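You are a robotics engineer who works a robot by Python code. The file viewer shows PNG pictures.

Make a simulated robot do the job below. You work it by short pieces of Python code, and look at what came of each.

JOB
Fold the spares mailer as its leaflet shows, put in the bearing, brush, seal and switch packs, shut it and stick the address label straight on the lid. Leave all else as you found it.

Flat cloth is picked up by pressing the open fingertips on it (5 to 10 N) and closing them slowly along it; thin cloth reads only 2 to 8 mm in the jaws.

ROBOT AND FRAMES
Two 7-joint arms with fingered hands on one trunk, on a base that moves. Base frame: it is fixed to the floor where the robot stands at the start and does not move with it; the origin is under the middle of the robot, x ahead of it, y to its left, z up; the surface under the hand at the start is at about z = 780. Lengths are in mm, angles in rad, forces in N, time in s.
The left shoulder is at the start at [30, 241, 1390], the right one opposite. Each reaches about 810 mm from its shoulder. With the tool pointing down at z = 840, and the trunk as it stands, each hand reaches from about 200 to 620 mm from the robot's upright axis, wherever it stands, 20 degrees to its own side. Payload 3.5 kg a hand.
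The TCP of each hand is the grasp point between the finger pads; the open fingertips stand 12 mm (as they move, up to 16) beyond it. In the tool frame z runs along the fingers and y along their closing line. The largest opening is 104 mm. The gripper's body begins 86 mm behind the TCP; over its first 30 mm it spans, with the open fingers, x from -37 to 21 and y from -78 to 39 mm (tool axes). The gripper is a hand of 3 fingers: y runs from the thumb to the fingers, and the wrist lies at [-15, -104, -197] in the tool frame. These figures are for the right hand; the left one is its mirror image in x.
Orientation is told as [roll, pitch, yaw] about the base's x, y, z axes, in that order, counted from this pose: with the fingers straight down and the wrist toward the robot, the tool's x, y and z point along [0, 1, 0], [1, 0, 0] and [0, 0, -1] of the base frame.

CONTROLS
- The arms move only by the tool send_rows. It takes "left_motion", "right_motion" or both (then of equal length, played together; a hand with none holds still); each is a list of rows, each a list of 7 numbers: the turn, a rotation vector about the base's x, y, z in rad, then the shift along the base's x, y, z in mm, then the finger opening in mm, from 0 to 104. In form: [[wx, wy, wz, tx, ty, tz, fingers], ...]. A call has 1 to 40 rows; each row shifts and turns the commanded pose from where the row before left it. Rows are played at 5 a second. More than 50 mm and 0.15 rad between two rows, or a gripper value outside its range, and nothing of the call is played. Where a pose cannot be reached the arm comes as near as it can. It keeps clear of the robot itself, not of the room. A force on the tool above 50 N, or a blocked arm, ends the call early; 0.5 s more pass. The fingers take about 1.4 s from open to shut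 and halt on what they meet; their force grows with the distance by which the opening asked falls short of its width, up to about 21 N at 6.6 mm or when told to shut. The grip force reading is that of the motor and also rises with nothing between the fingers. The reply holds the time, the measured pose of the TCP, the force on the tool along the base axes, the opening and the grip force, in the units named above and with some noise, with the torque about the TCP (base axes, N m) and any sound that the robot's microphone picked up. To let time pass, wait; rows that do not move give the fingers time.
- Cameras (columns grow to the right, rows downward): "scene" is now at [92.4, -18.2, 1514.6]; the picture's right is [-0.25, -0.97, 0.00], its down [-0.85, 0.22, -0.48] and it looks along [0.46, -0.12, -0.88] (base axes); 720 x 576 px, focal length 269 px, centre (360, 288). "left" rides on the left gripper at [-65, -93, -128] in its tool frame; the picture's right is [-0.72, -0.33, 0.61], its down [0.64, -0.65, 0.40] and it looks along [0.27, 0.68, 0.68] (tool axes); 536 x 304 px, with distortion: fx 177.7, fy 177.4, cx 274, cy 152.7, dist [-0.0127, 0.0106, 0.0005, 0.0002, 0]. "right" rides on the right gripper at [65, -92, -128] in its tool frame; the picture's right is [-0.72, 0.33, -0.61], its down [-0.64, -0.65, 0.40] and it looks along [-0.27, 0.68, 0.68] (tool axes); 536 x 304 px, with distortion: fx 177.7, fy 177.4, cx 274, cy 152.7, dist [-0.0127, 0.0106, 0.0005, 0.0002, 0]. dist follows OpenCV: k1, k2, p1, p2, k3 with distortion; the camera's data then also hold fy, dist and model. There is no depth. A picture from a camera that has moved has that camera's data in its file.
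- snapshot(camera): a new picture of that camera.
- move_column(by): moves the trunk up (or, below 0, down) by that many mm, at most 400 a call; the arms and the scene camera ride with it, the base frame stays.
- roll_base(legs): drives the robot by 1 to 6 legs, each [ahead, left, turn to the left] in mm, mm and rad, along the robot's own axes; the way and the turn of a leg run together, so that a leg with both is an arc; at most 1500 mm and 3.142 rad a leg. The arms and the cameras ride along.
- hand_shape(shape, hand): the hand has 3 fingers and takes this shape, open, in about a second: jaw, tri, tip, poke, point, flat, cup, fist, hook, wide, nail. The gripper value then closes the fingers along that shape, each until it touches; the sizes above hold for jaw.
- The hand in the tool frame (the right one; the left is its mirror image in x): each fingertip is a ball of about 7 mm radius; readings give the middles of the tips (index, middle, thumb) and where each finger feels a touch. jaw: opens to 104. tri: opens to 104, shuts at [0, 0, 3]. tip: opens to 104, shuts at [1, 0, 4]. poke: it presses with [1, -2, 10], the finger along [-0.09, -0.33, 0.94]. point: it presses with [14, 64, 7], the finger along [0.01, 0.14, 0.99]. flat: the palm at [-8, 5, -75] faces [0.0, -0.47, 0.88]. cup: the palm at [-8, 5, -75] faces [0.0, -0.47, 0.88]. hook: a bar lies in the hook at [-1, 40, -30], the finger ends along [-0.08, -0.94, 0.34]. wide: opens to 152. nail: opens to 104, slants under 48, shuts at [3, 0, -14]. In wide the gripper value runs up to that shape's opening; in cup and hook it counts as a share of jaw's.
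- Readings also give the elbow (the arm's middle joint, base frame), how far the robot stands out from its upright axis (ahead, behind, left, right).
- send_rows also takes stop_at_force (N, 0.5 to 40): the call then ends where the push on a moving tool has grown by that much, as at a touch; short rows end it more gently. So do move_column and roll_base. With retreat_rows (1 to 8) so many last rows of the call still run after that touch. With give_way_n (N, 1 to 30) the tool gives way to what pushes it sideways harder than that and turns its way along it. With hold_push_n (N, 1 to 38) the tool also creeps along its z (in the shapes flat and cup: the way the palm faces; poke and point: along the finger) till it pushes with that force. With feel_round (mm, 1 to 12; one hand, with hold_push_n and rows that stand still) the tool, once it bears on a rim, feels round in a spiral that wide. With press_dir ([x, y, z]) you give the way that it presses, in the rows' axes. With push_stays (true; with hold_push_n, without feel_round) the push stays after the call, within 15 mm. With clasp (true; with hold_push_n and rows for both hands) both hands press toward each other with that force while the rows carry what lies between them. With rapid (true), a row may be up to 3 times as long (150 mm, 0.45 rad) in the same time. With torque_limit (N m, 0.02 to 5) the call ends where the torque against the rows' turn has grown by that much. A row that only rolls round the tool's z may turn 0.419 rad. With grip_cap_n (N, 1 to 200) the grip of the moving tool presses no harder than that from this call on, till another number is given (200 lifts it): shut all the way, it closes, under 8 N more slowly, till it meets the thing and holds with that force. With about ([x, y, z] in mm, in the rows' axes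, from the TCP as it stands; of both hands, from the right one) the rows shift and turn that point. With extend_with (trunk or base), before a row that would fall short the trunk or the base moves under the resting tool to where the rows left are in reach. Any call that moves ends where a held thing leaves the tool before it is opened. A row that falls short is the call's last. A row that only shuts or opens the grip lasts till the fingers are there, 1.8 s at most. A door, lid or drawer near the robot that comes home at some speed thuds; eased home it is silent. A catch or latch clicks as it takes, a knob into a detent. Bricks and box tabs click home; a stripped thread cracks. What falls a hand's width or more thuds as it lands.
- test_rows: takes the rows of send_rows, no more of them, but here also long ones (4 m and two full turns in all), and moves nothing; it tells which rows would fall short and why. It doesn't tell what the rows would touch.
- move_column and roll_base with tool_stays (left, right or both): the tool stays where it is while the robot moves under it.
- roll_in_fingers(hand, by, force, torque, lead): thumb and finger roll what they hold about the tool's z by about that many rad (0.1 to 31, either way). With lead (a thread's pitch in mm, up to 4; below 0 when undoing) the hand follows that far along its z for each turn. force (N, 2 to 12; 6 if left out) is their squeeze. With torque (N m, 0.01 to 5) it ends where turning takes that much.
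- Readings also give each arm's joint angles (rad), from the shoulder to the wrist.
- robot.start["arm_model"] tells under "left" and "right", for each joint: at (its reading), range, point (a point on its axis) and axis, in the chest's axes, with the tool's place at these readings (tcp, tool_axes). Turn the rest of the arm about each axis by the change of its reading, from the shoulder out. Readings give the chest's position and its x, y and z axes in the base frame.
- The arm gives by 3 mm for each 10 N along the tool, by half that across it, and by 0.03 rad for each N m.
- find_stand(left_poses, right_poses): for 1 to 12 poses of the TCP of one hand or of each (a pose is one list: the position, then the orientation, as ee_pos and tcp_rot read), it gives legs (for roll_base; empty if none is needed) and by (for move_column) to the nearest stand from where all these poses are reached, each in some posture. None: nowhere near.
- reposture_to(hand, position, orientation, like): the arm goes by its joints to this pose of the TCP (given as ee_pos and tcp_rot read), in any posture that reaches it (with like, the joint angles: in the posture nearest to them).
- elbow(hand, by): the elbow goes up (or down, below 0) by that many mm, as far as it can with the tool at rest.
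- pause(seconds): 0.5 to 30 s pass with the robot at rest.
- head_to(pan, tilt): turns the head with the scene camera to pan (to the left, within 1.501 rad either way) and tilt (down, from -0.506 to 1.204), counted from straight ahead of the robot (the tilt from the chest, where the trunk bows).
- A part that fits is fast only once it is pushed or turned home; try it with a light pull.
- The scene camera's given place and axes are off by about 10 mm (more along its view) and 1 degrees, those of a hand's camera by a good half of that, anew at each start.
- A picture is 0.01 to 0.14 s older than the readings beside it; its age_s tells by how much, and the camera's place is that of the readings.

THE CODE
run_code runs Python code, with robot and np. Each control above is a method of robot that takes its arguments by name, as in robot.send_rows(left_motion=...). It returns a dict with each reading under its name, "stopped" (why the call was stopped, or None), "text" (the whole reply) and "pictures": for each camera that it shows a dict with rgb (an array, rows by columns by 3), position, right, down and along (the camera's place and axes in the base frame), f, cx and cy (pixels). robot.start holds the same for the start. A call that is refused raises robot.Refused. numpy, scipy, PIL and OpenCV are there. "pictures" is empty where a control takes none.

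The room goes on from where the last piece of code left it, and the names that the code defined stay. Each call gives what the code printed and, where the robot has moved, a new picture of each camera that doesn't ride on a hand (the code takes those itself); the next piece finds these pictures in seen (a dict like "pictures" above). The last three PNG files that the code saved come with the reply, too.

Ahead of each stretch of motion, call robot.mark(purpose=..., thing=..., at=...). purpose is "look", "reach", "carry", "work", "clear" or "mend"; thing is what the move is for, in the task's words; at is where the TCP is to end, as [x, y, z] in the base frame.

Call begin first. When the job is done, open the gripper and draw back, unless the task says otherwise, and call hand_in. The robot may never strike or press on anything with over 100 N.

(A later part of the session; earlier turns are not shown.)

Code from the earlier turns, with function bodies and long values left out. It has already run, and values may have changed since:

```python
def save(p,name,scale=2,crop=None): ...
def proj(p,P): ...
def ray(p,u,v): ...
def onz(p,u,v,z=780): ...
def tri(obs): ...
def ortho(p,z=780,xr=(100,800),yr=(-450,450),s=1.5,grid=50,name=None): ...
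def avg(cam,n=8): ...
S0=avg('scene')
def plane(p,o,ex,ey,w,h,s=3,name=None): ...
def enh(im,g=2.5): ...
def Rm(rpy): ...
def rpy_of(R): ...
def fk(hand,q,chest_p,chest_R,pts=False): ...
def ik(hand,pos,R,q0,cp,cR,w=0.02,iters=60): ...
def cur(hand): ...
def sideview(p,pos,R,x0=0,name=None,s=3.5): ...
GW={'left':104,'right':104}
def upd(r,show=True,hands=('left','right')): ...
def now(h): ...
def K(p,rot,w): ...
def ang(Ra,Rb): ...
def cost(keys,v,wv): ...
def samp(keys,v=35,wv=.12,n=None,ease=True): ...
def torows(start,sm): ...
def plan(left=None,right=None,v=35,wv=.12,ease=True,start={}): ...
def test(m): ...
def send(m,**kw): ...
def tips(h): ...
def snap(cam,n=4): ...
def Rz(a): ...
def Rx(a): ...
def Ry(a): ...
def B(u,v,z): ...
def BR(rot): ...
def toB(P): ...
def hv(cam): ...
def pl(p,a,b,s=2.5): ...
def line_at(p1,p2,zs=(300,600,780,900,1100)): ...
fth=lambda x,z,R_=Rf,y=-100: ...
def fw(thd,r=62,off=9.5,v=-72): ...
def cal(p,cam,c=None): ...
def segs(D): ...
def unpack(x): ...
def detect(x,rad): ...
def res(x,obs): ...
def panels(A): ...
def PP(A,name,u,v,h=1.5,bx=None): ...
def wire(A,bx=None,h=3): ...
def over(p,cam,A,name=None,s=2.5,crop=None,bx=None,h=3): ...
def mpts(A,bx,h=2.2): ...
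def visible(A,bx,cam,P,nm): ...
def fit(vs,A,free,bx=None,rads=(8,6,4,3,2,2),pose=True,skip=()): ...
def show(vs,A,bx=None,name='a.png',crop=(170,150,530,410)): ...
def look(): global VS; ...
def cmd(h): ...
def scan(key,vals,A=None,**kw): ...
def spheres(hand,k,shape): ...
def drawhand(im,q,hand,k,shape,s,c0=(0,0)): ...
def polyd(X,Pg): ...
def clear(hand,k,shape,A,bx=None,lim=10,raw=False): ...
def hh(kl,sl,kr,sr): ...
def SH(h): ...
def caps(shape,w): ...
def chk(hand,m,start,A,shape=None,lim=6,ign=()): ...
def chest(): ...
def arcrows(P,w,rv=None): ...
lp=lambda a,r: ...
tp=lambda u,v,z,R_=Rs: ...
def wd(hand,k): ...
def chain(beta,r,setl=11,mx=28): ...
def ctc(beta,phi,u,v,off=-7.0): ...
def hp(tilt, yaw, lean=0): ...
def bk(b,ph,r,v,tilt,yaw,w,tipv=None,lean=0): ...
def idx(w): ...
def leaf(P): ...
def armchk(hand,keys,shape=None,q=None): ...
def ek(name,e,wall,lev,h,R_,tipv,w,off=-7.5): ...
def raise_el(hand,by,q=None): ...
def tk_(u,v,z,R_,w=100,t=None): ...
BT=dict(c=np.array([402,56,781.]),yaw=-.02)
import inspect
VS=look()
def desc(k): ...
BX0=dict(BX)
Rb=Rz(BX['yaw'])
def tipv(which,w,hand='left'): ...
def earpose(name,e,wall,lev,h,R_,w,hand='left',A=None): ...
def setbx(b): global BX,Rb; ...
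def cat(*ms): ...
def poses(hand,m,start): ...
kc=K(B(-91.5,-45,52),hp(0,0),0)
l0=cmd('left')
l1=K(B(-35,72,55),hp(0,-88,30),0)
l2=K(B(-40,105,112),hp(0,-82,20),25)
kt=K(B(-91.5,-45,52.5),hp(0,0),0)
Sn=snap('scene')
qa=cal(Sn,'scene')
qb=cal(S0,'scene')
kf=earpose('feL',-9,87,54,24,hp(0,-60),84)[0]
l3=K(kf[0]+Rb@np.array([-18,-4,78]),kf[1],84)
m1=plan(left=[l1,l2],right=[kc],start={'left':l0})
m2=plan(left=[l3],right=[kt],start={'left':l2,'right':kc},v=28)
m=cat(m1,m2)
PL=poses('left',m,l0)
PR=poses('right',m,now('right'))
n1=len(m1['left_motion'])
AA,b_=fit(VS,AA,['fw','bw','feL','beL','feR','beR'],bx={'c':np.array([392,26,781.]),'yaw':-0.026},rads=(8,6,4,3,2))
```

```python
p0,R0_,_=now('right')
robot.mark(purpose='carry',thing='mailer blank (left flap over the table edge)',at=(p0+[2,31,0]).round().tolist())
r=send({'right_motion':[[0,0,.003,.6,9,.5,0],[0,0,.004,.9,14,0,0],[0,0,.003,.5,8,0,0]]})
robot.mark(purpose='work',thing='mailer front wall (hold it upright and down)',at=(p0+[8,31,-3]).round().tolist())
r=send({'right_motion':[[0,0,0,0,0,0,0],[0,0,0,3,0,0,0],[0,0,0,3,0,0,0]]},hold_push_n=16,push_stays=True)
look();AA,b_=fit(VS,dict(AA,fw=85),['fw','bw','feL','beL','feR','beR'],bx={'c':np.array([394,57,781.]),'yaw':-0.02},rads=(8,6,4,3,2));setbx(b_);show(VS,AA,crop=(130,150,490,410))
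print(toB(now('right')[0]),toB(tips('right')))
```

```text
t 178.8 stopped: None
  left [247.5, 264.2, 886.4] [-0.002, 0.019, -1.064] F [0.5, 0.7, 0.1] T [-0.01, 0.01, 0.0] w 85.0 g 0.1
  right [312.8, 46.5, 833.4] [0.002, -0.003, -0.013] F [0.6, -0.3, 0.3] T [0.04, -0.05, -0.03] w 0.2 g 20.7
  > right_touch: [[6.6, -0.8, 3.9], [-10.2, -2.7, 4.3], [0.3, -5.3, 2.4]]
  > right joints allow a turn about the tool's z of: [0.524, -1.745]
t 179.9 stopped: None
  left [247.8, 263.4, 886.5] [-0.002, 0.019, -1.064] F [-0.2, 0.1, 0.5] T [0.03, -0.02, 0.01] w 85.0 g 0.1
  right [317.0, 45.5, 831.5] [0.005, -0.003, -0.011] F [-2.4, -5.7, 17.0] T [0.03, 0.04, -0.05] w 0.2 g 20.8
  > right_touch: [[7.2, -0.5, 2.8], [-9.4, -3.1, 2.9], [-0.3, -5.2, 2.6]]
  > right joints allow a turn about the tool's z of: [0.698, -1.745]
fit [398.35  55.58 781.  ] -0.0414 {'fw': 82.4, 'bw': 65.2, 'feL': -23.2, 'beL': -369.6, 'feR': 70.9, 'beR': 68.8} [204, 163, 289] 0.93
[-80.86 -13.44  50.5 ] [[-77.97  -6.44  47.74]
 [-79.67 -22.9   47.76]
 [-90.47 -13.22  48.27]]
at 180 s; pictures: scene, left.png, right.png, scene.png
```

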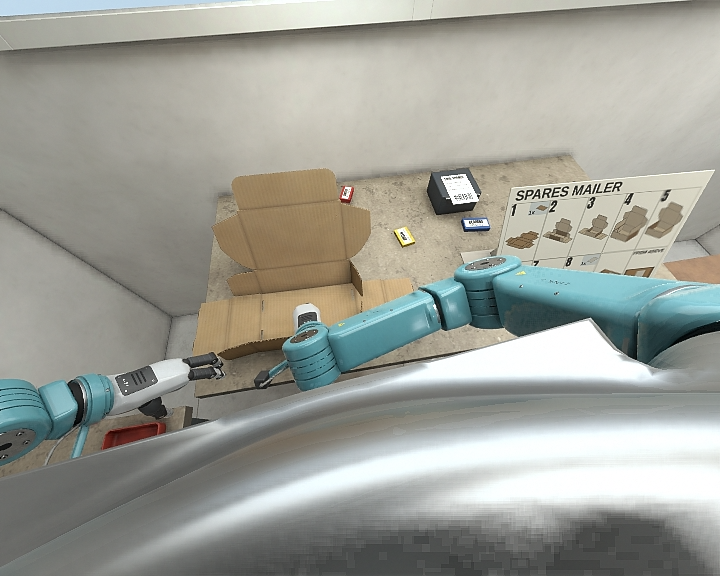

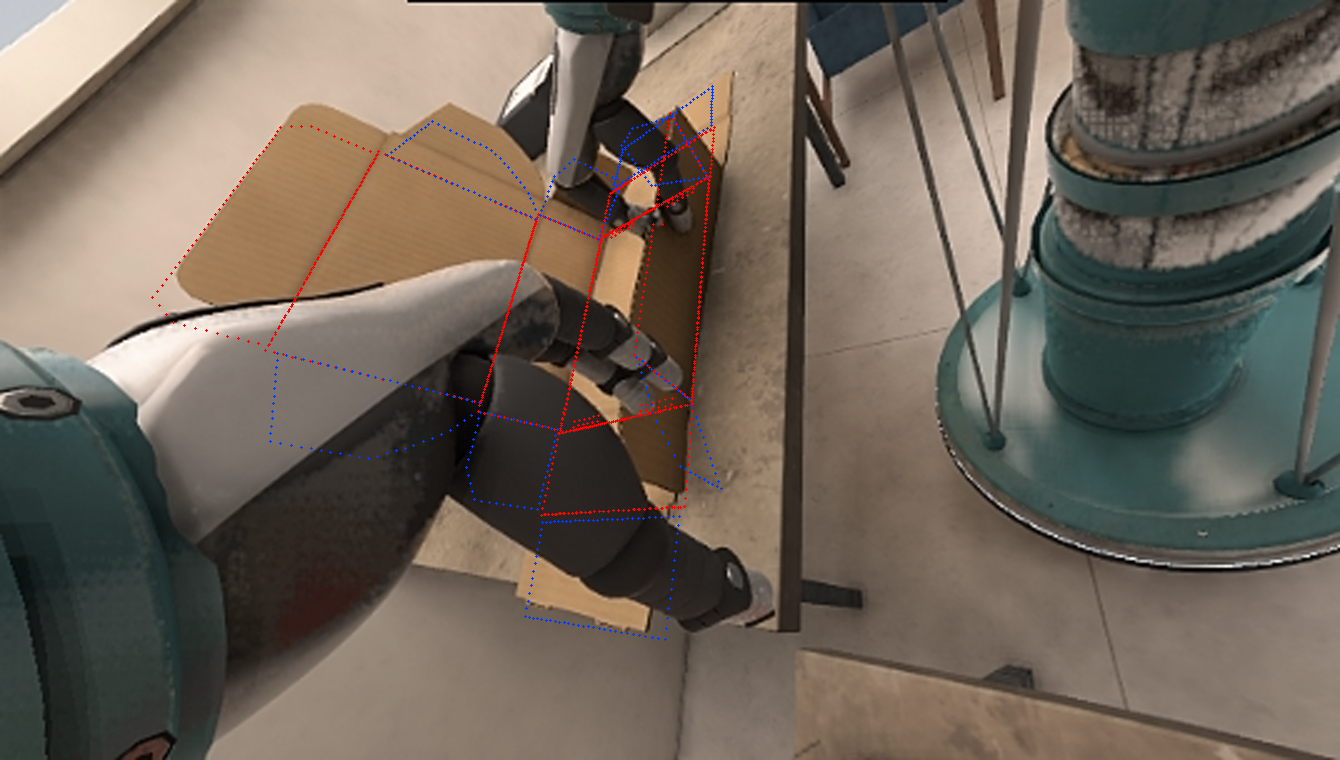

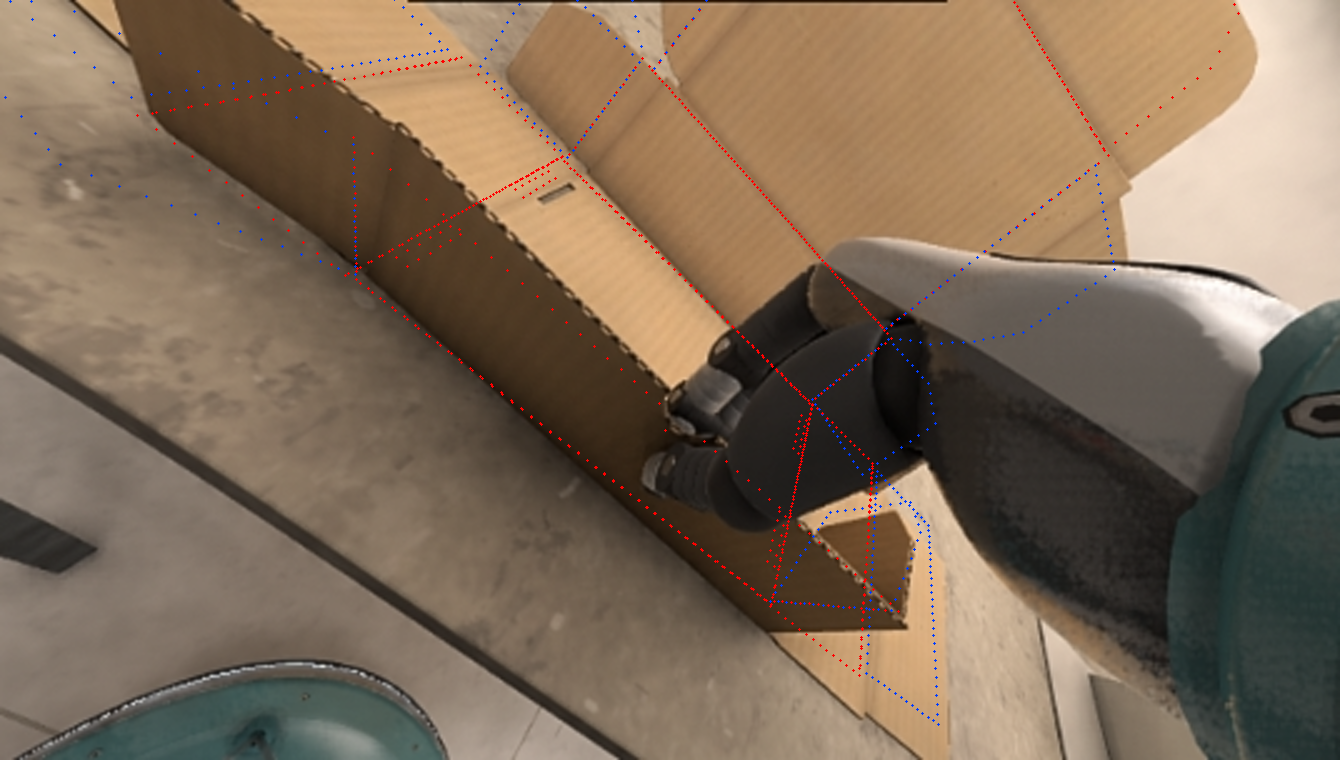

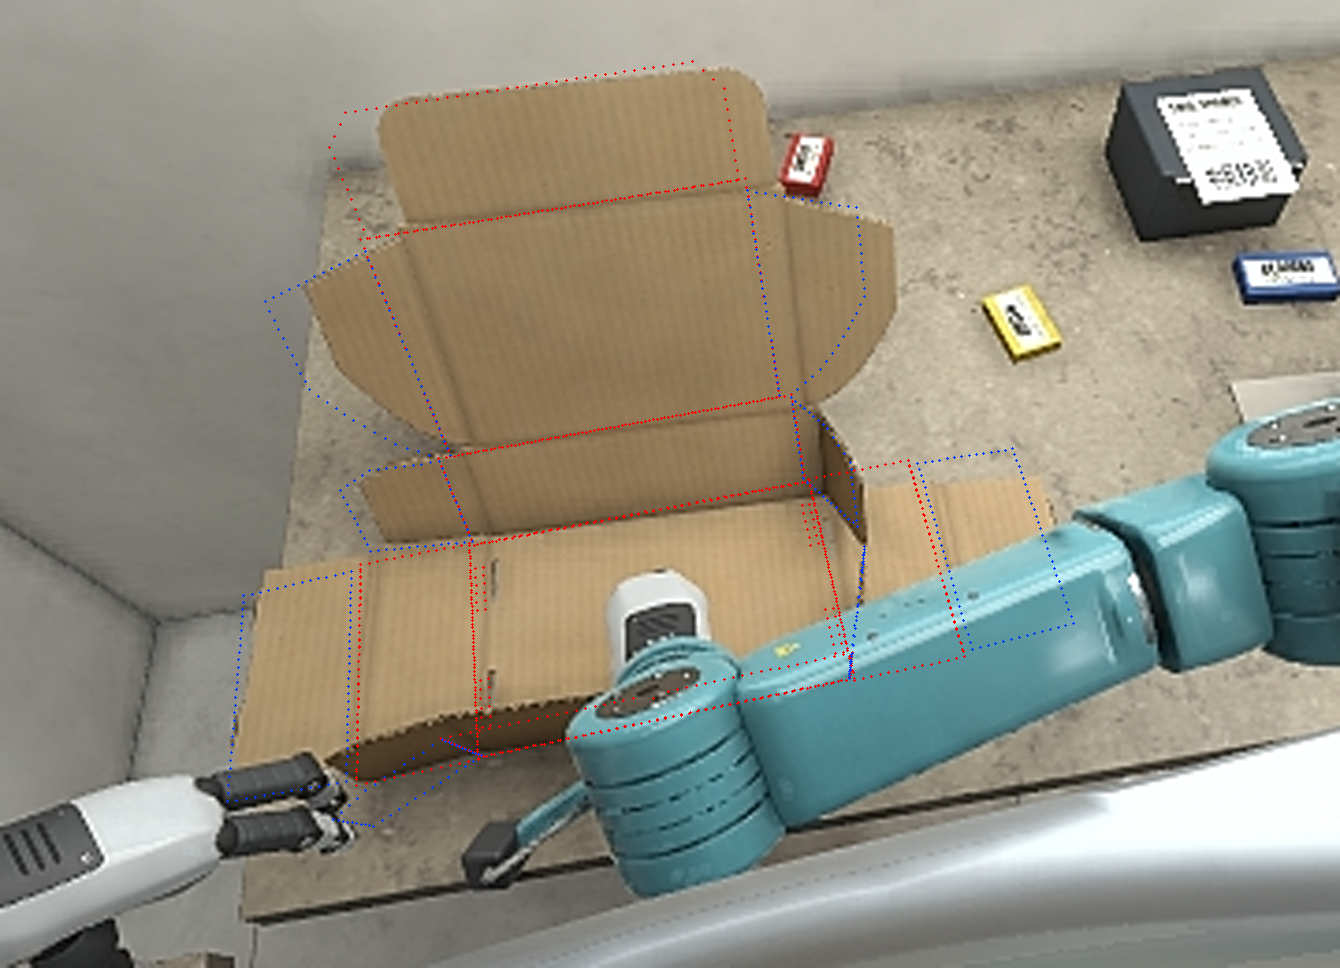

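```python
AA=dict(AA,fw=87,bw=64,feL=-9,beL=-2,feR=77,beR=73)
AA,b_=fit(VS,AA,['fw','bw'],bx={'c':np.array([395,49,781.]),'yaw':-0.125},rads=(10,8,6,4));AA,b_=fit(VS,AA,['fw','bw','feL','beL','feR','beR'],bx=b_,rads=(4,3,2));setbx(b_);show(VS,AA,crop=(130,150,490,410))
print(toB(now('right')[0]),toB(tips('right')))
```

```text
fit [393.21  48.95 781.  ] -0.1215 {'fw': 87.7, 'bw': 64.6} [378, 392, 570] 0.81
fit [393.12  48.88 781.  ] -0.1215 {'fw': 87.9, 'bw': 64.6, 'feL': -9.7, 'beL': -1.6, 'feR': 77.9, 'beR': 73.5} [344, 325, 558] 0.74
[-75.15 -12.58  50.5 ] [[-72.83  -5.37  47.74]
 [-73.2  -21.91  47.76]
 [-84.74 -13.13  48.27]]
at 180 s; pictures: left.png, right.png, scene.png
```

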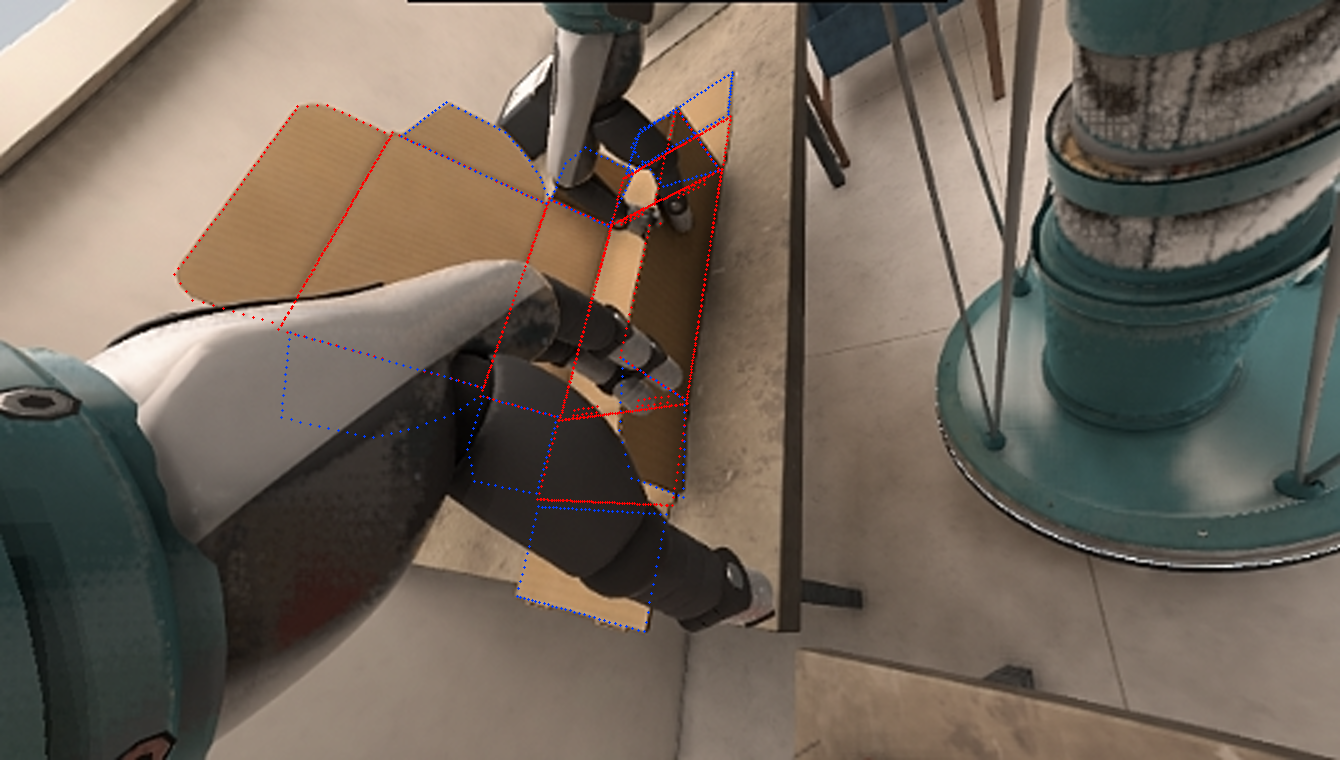

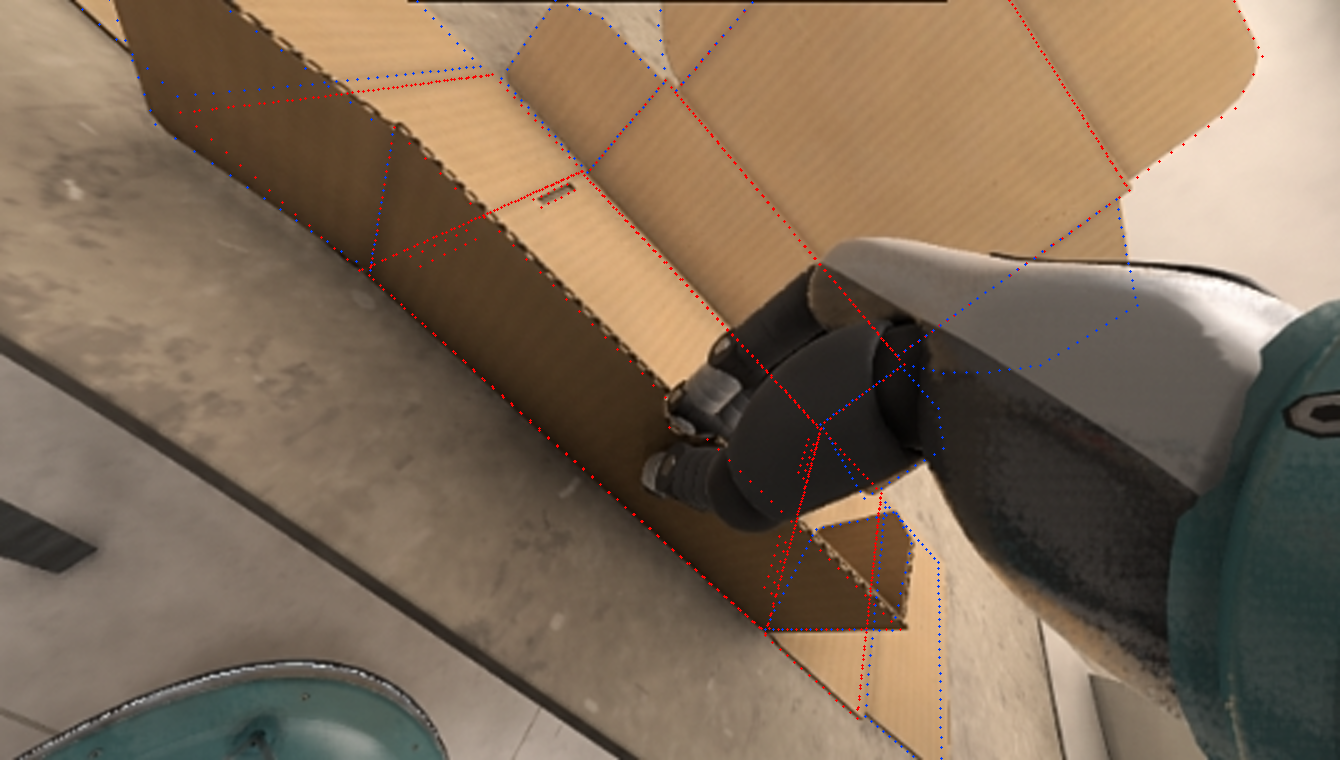

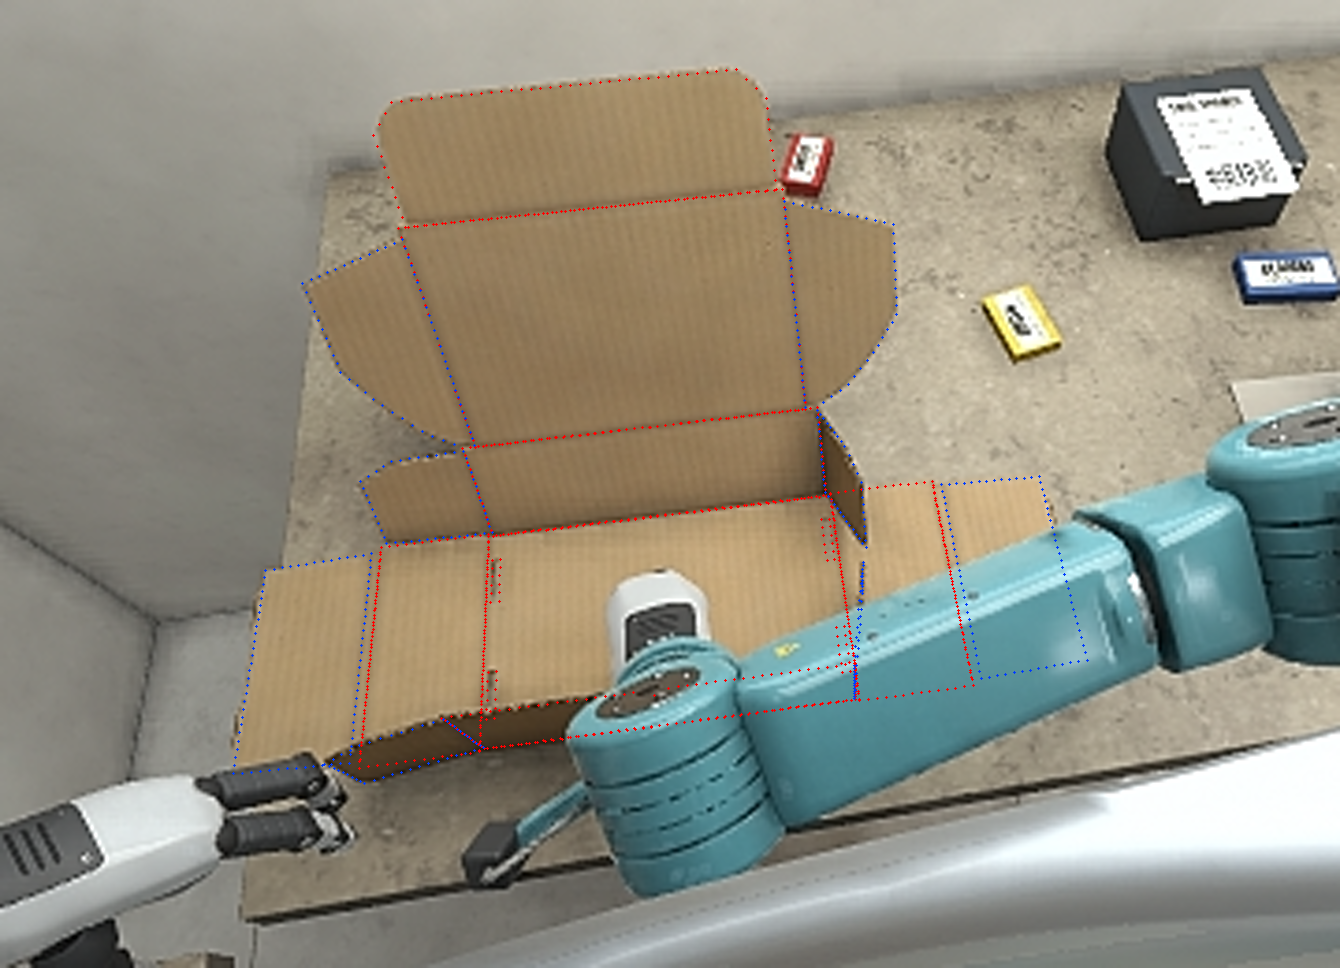

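```python
AT=dict(AA)
fs=[]
for e,yaw in ((-10,-52),(15,-54),(40,-56),(65,-58),(90,-60),(115,-62),(136,-64)):
    k,A_,cl_,sh=earpose('feL',e,87.5,54,34,hp(0,yaw,4),92);fs.append((k,A_));print(e,desc(k),round(sh),{n:v for n,v in cl_.items() if v[0]<14},wd('left',k),hh(k,'jaw',now('right'),'jaw'))
AT=dict(AA,feL=76);bs=[]
for e,wall,h,tilt,yaw in ((-2,64.5,36,24,-36),(20,68,34,22,-37),(45,72,31,19,-38),(70,73,27,15,-40),(95,70,23,11,-42),(118,67,21,8,-44),(136,65,20,6,-46)):
    k,A_,cl_,sh=earpose('beL',e,wall,55,h,hp(tilt,yaw,0),100);bs.append((k,A_));print(e,desc(k),round(sh),{n:v for n,v in cl_.items() if v[0]<14},wd('left',k),hh(k,'jaw',now('right'),'jaw'))
print(desc(now('left')))
```

```text
-10 ([-143.0, 207.3, 34.2], [-0.0, -4.0, -52.0], 92) 13 {'feL': (-0.0, [12, 60, -25])} 358.1 135.0
15 ([-117.0, 216.5, 35.3], [-0.0, -4.0, -54.0], 92) 12 {'feL': (-0.0, [12, 60, -25])} 376.9 151.1
40 ([-88.4, 212.9, 36.4], [0.0, -4.0, -56.0], 92) 9 {'feL': (-0.0, [12, 60, -25])} 393.0 149.7
65 ([-64.8, 196.2, 37.4], [0.0, -4.0, -58.0], 92) 5 {'feL': (-0.0, [12, 60, -17])} 402.7 130.8
90 ([-52.6, 177.7, 37.9], [0.0, -4.0, -60.0], 92) 7 {'feL': (0.0, [-7, 56, -11])} 406.7 112.1
115 ([-48.7, 156.2, 38.0], [0.0, -4.0, -62.0], 92) 9 {'feL': (-0.0, [-7, 56, -11])} 405.4 90.3
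136 ([-52.8, 137.9, 37.7], [-0.0, -4.0, -64.0], 92) 10 {'feL': (-0.0, [-7, 56, -11])} 400.8 70.9
-2 ([64.9, 203.4, 49.6], [-15.0, 19.0, -38.0], 100) 6 {'beL': (-0.2, [-8, 58, -30]), 'dfL': (4.7, [-8, 30, -76])} 520.4 206.7
20 ([44.4, 207.4, 55.1], [-14.0, 17.0, -39.0], 100) 9 {'beL': (-0.2, [-8, 57, -37])} 496.6 199.4
45 ([19.0, 202.9, 57.5], [-12.0, 15.0, -40.0], 100) 10 {'beL': (-0.1, [-8, 57, -37])} 465.5 179.5
70 ([-1.5, 189.7, 55.8], [-10.0, 11.0, -41.0], 100) 11 {'beL': (0.0, [-8, 57, -37])} 437.8 155.1
95 ([-11.2, 165.9, 54.4], [-7.0, 8.0, -43.0], 100) 8 {'beL': (0.0, [-7, 59, -12])} 417.1 126.4
118 ([-7.3, 140.3, 51.7], [-6.0, 6.0, -44.0], 100) 4 {'beL': (-0.0, [-7, 59, -12])} 411.8 102.8
136 ([2.2, 124.8, 47.1], [-4.0, 4.0, -46.0], 100) 2 {'beL': (-0.0, [12, 62, -11])} 417.6 92.6
([-170.3, 195.3, 105.5], [-0.0, 1.0, -54.0], 84.0)
at 180 s; pictures: none, as the robot has not moved
```

```python
def sh_(k,du=0,dv=0,dz=0,w=None): return K(k[0]+Rb@np.array([du,dv,dz]),k[1],k[2] if w is None else w)
def still(h,n,w=None): return {h+'_motion':[[0,0,0,0,0,0,GW[h] if w is None else w]]*n}
F=[k for k,_ in fs];Bk=[k for k,_ in bs]
m1=plan(left=[sh_(F[0],-16,-3,22),sh_(F[0],-3,0,0)]+F[1:],v=24)
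m=cat(m1,still('left',4,92));test(m)
back=[sh_(F[5],0,2,8),sh_(F[4],0,2,28),sh_(F[4],4,18,56),K(B(10,236,88),hp(12,-45,0),97),sh_(Bk[0],-12,46,14)]
m2=plan(left=back,start={'left':F[-1]},v=30);chk('left',m2,F[-1],dict(AA,feL=76),lim=10)
robot.mark(purpose='work',thing='mailer front-left ear (fold in)',at=F[-1][0].round().tolist())
r=send(m,stop_at_force=None) if False else send(m)
L1=hv('left');R1=hv('right')
robot.mark(purpose='reach',thing='mailer back-left ear',at=back[-1][0].round().tolist())
r=send(plan(left=back,v=30))
look();AA,b_=fit(VS,dict(AA,feL=76),['fw','bw','feL','beL'],rads=(8,6,4,3,2));setbx(b_);show(VS,AA,crop=(130,150,490,410))
```

```text
15 rows: every row is in reach
left fingertips at the last pose, as now bent (base frame): [[369.0, 143.0, 818.0], [385.0, 149.0, 818.0], [342.0, 239.0, 813.0]]
  row 1 left {'feL': (-7.7, [11, 53, 4])}
  row 2 left {'feL': (8.0, [-6, 53, 3])}
t 183.6 stopped: None
  left [357.5, 190.8, 819.0] [-0.002, -0.068, -1.233] F [0.5, -0.2, 0.2] T [0.05, -0.01, 0.01] w 91.4 g 0.1
  right [318.9, 44.3, 831.2] [0.005, -0.004, -0.013] F [-1.8, -5.3, 15.9] T [-0.04, 0.12, -0.02] w 0.9 g 21.8
  > left_mean force: [0.38, 0.19, 0.07]
  > left_touch: [[-14.5, 55.4, -13.1], -, -]
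  > right_mean force: [-1.48, -5.07, 16.28]
  > right_touch: [[6.9, -1.3, 2.5], [-9.5, -3.1, 2.3], [-0.5, -4.0, 2.2]]
  > left joints allow a turn about the tool's z of: [3.665, -2.618]
t 186.0 stopped: None
  left [478.3, 291.9, 843.7] [-0.256, 0.339, -0.797] F [-0.4, -0.8, 0.7] T [-0.01, -0.01, -0.02] w 98.8 g 0.0
  right [319.0, 44.4, 831.2] [0.005, -0.004, -0.013] F [-1.1, -5.1, 15.8] T [-0.02, 0.06, 0.0] w 0.9 g 21.1
  > right_touch: [[7.4, -0.2, 2.6], [-8.8, -4.2, 3.5], [-0.3, -4.6, 2.0]]
  > left joints allow a turn about the tool's z of: [0.524, -2.443]
fit [393.01  48.9  781.  ] -0.1183 {'fw': 89.3, 'bw': 64.1, 'feL': 69.5, 'beL': -1.1} [284, 281, 576] 0.6
at 186 s; pictures: scene, left.png, right.png, scene.png
```

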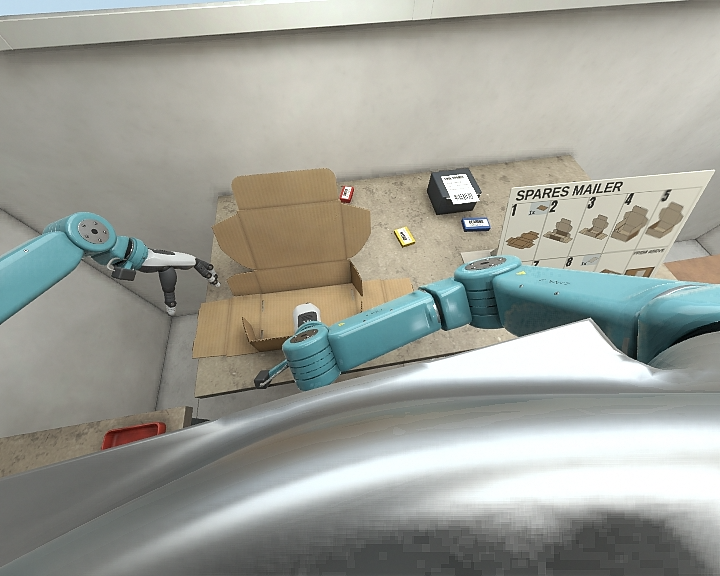

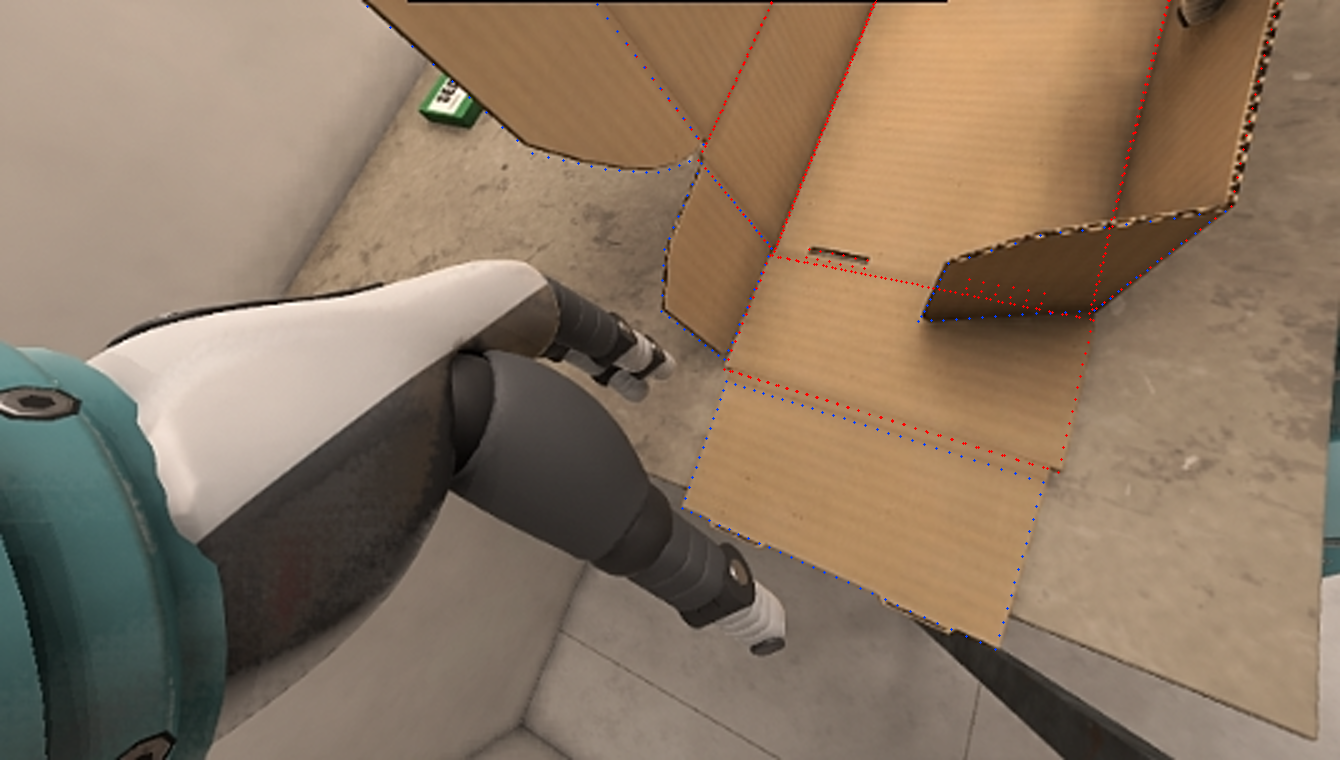

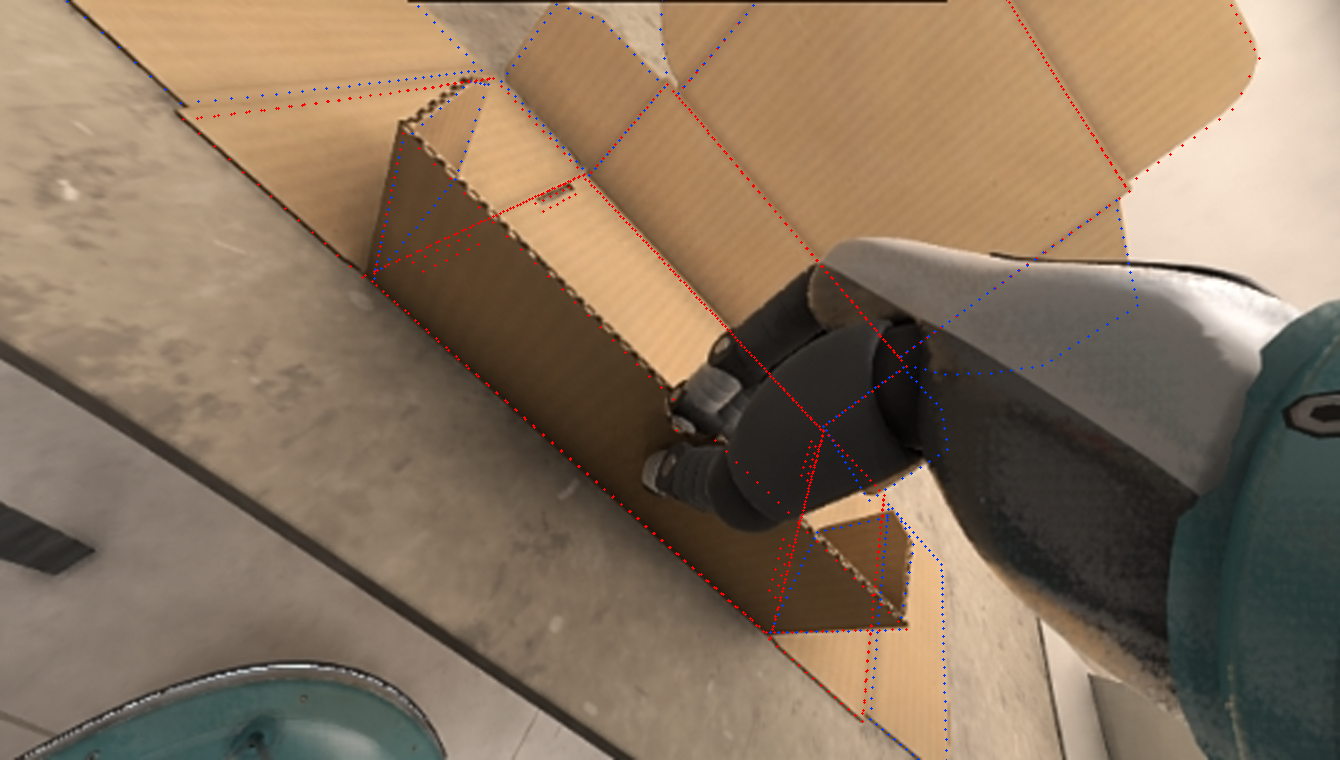

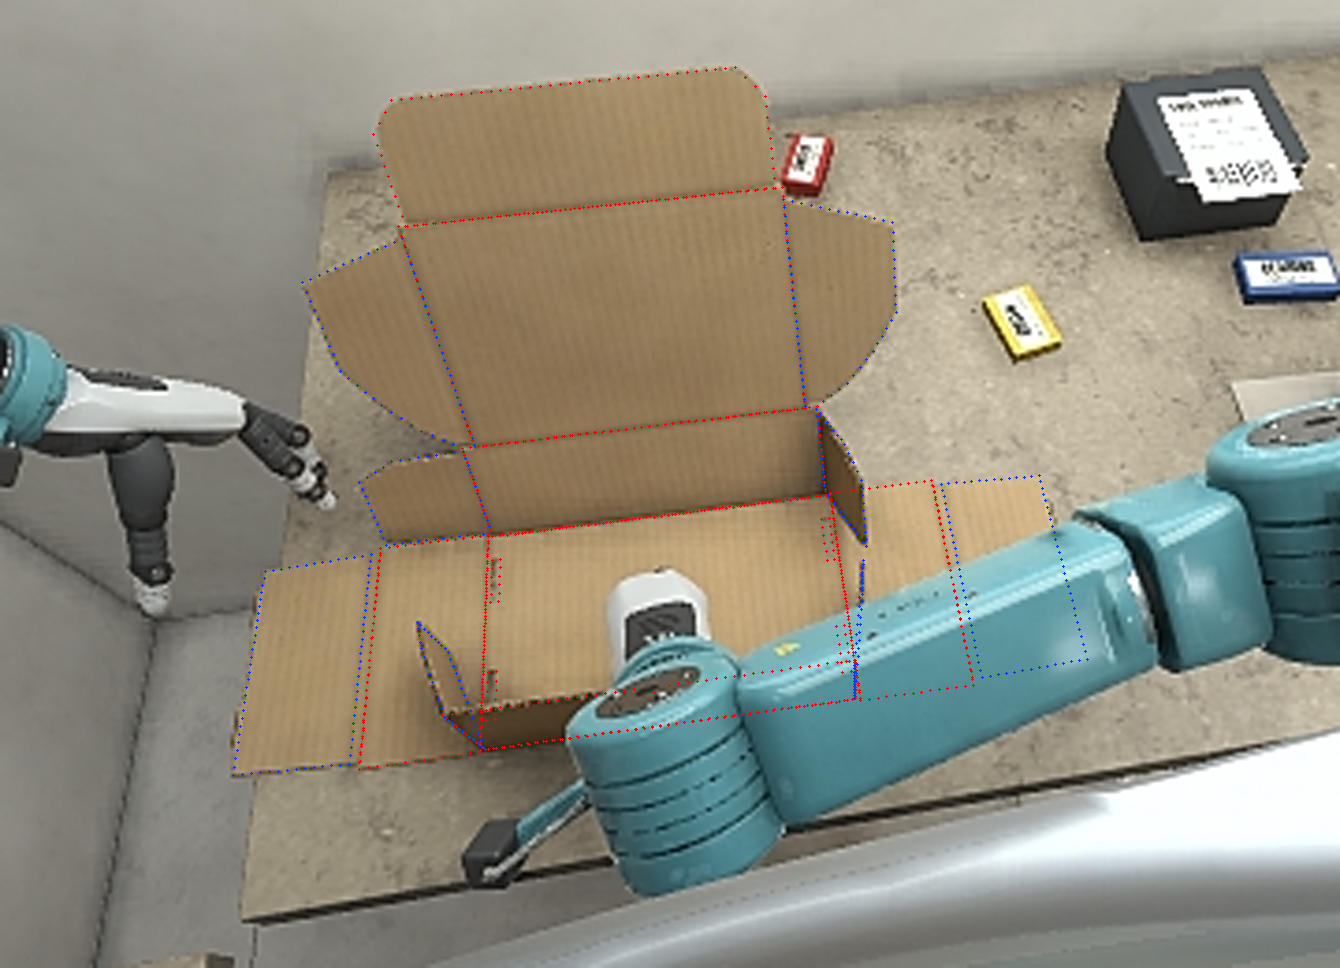

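```python
AT=dict(AA);bs=[]
for e,wall,h,tilt,yaw in ((-2,64.5,36,24,-36),(20,68,34,22,-37),(45,72,31,19,-38),(70,73,27,15,-40),(95,70,23,11,-42),(118,67,21,8,-44),(138,64,20,6,-46)):
    k,A_,cl_,sh=earpose('beL',e,wall,55,h,hp(tilt,yaw,0),100);bs.append((k,A_))
Bk=[k for k,_ in bs]
ap=[sh_(Bk[0],7,28,0),sh_(Bk[0],5,4,-1)]
chk('left',plan(left=ap,v=8),now('left'),AA,lim=8)
m=cat(plan(left=ap+Bk[1:],v=22),still('left',4,100));test(m)
robot.mark(purpose='work',thing='mailer back-left ear (fold in)',at=Bk[-1][0].round().tolist())
r=send(m)
look();A2,b_=fit(VS,dict(AA,beL=134),['fw','bw','feL','beL'],rads=(8,6,4,3,2));show(VS,A2,bx=b_,crop=(130,150,490,410))
```

```text
row 1 left {'beL': (7.1, [-7, 59, -12])}
  row 2 left {'beL': (7.1, [-7, 59, -12])}
  row 3 left {'beL': (8.0, [-7, 59, -12])}
  row 5 left {'beL': (7.9, [-8, 58, -24])}
  row 6 left {'beL': (6.4, [-8, 58, -24]), 'dfL': (7.0, [-8, 30, -76])}
  row 7 left {'beL': (5.2, [-8, 58, -30]), 'dfL': (4.9, [-8, 30, -76])}
15 rows: every row is in reach
left fingertips at the last pose, as now bent (base frame): [[439.0, 122.0, 822.0], [454.0, 132.0, 820.0], [376.0, 216.0, 831.0]]
t 189.1 stopped: None
  left [410.2, 170.8, 828.7] [-0.074, 0.073, -0.921] F [-0.8, 0.8, -0.3] T [-0.04, -0.01, 0.0] w 97.6 g 0.1
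  right [319.0, 44.5, 831.0] [0.005, -0.004, -0.013] F [-1.3, -4.0, 15.2] T [-0.04, 0.04, 0.01] w 0.9 g 21.4
  > left_mean force: [-0.56, 0.73, -0.07]
  > left_touch: [-, [10.5, 72.2, -9.9], -]
  > right_mean force: [-1.11, -4.48, 15.78]
  > right_touch: [[6.9, -1.2, 3.4], [-9.4, -2.9, 3.1], [0.1, -5.1, 1.7]]
  > left joints allow a turn about the tool's z of: [2.793, -1.92]
fit [393.02  48.52 781.  ] -0.1161 {'fw': 89.7, 'bw': 66.3, 'feL': 69.0, 'beL': 138.1} [288, 283, 480] 0.58
at 189 s; pictures: scene, left.png, right.png, scene.png
```

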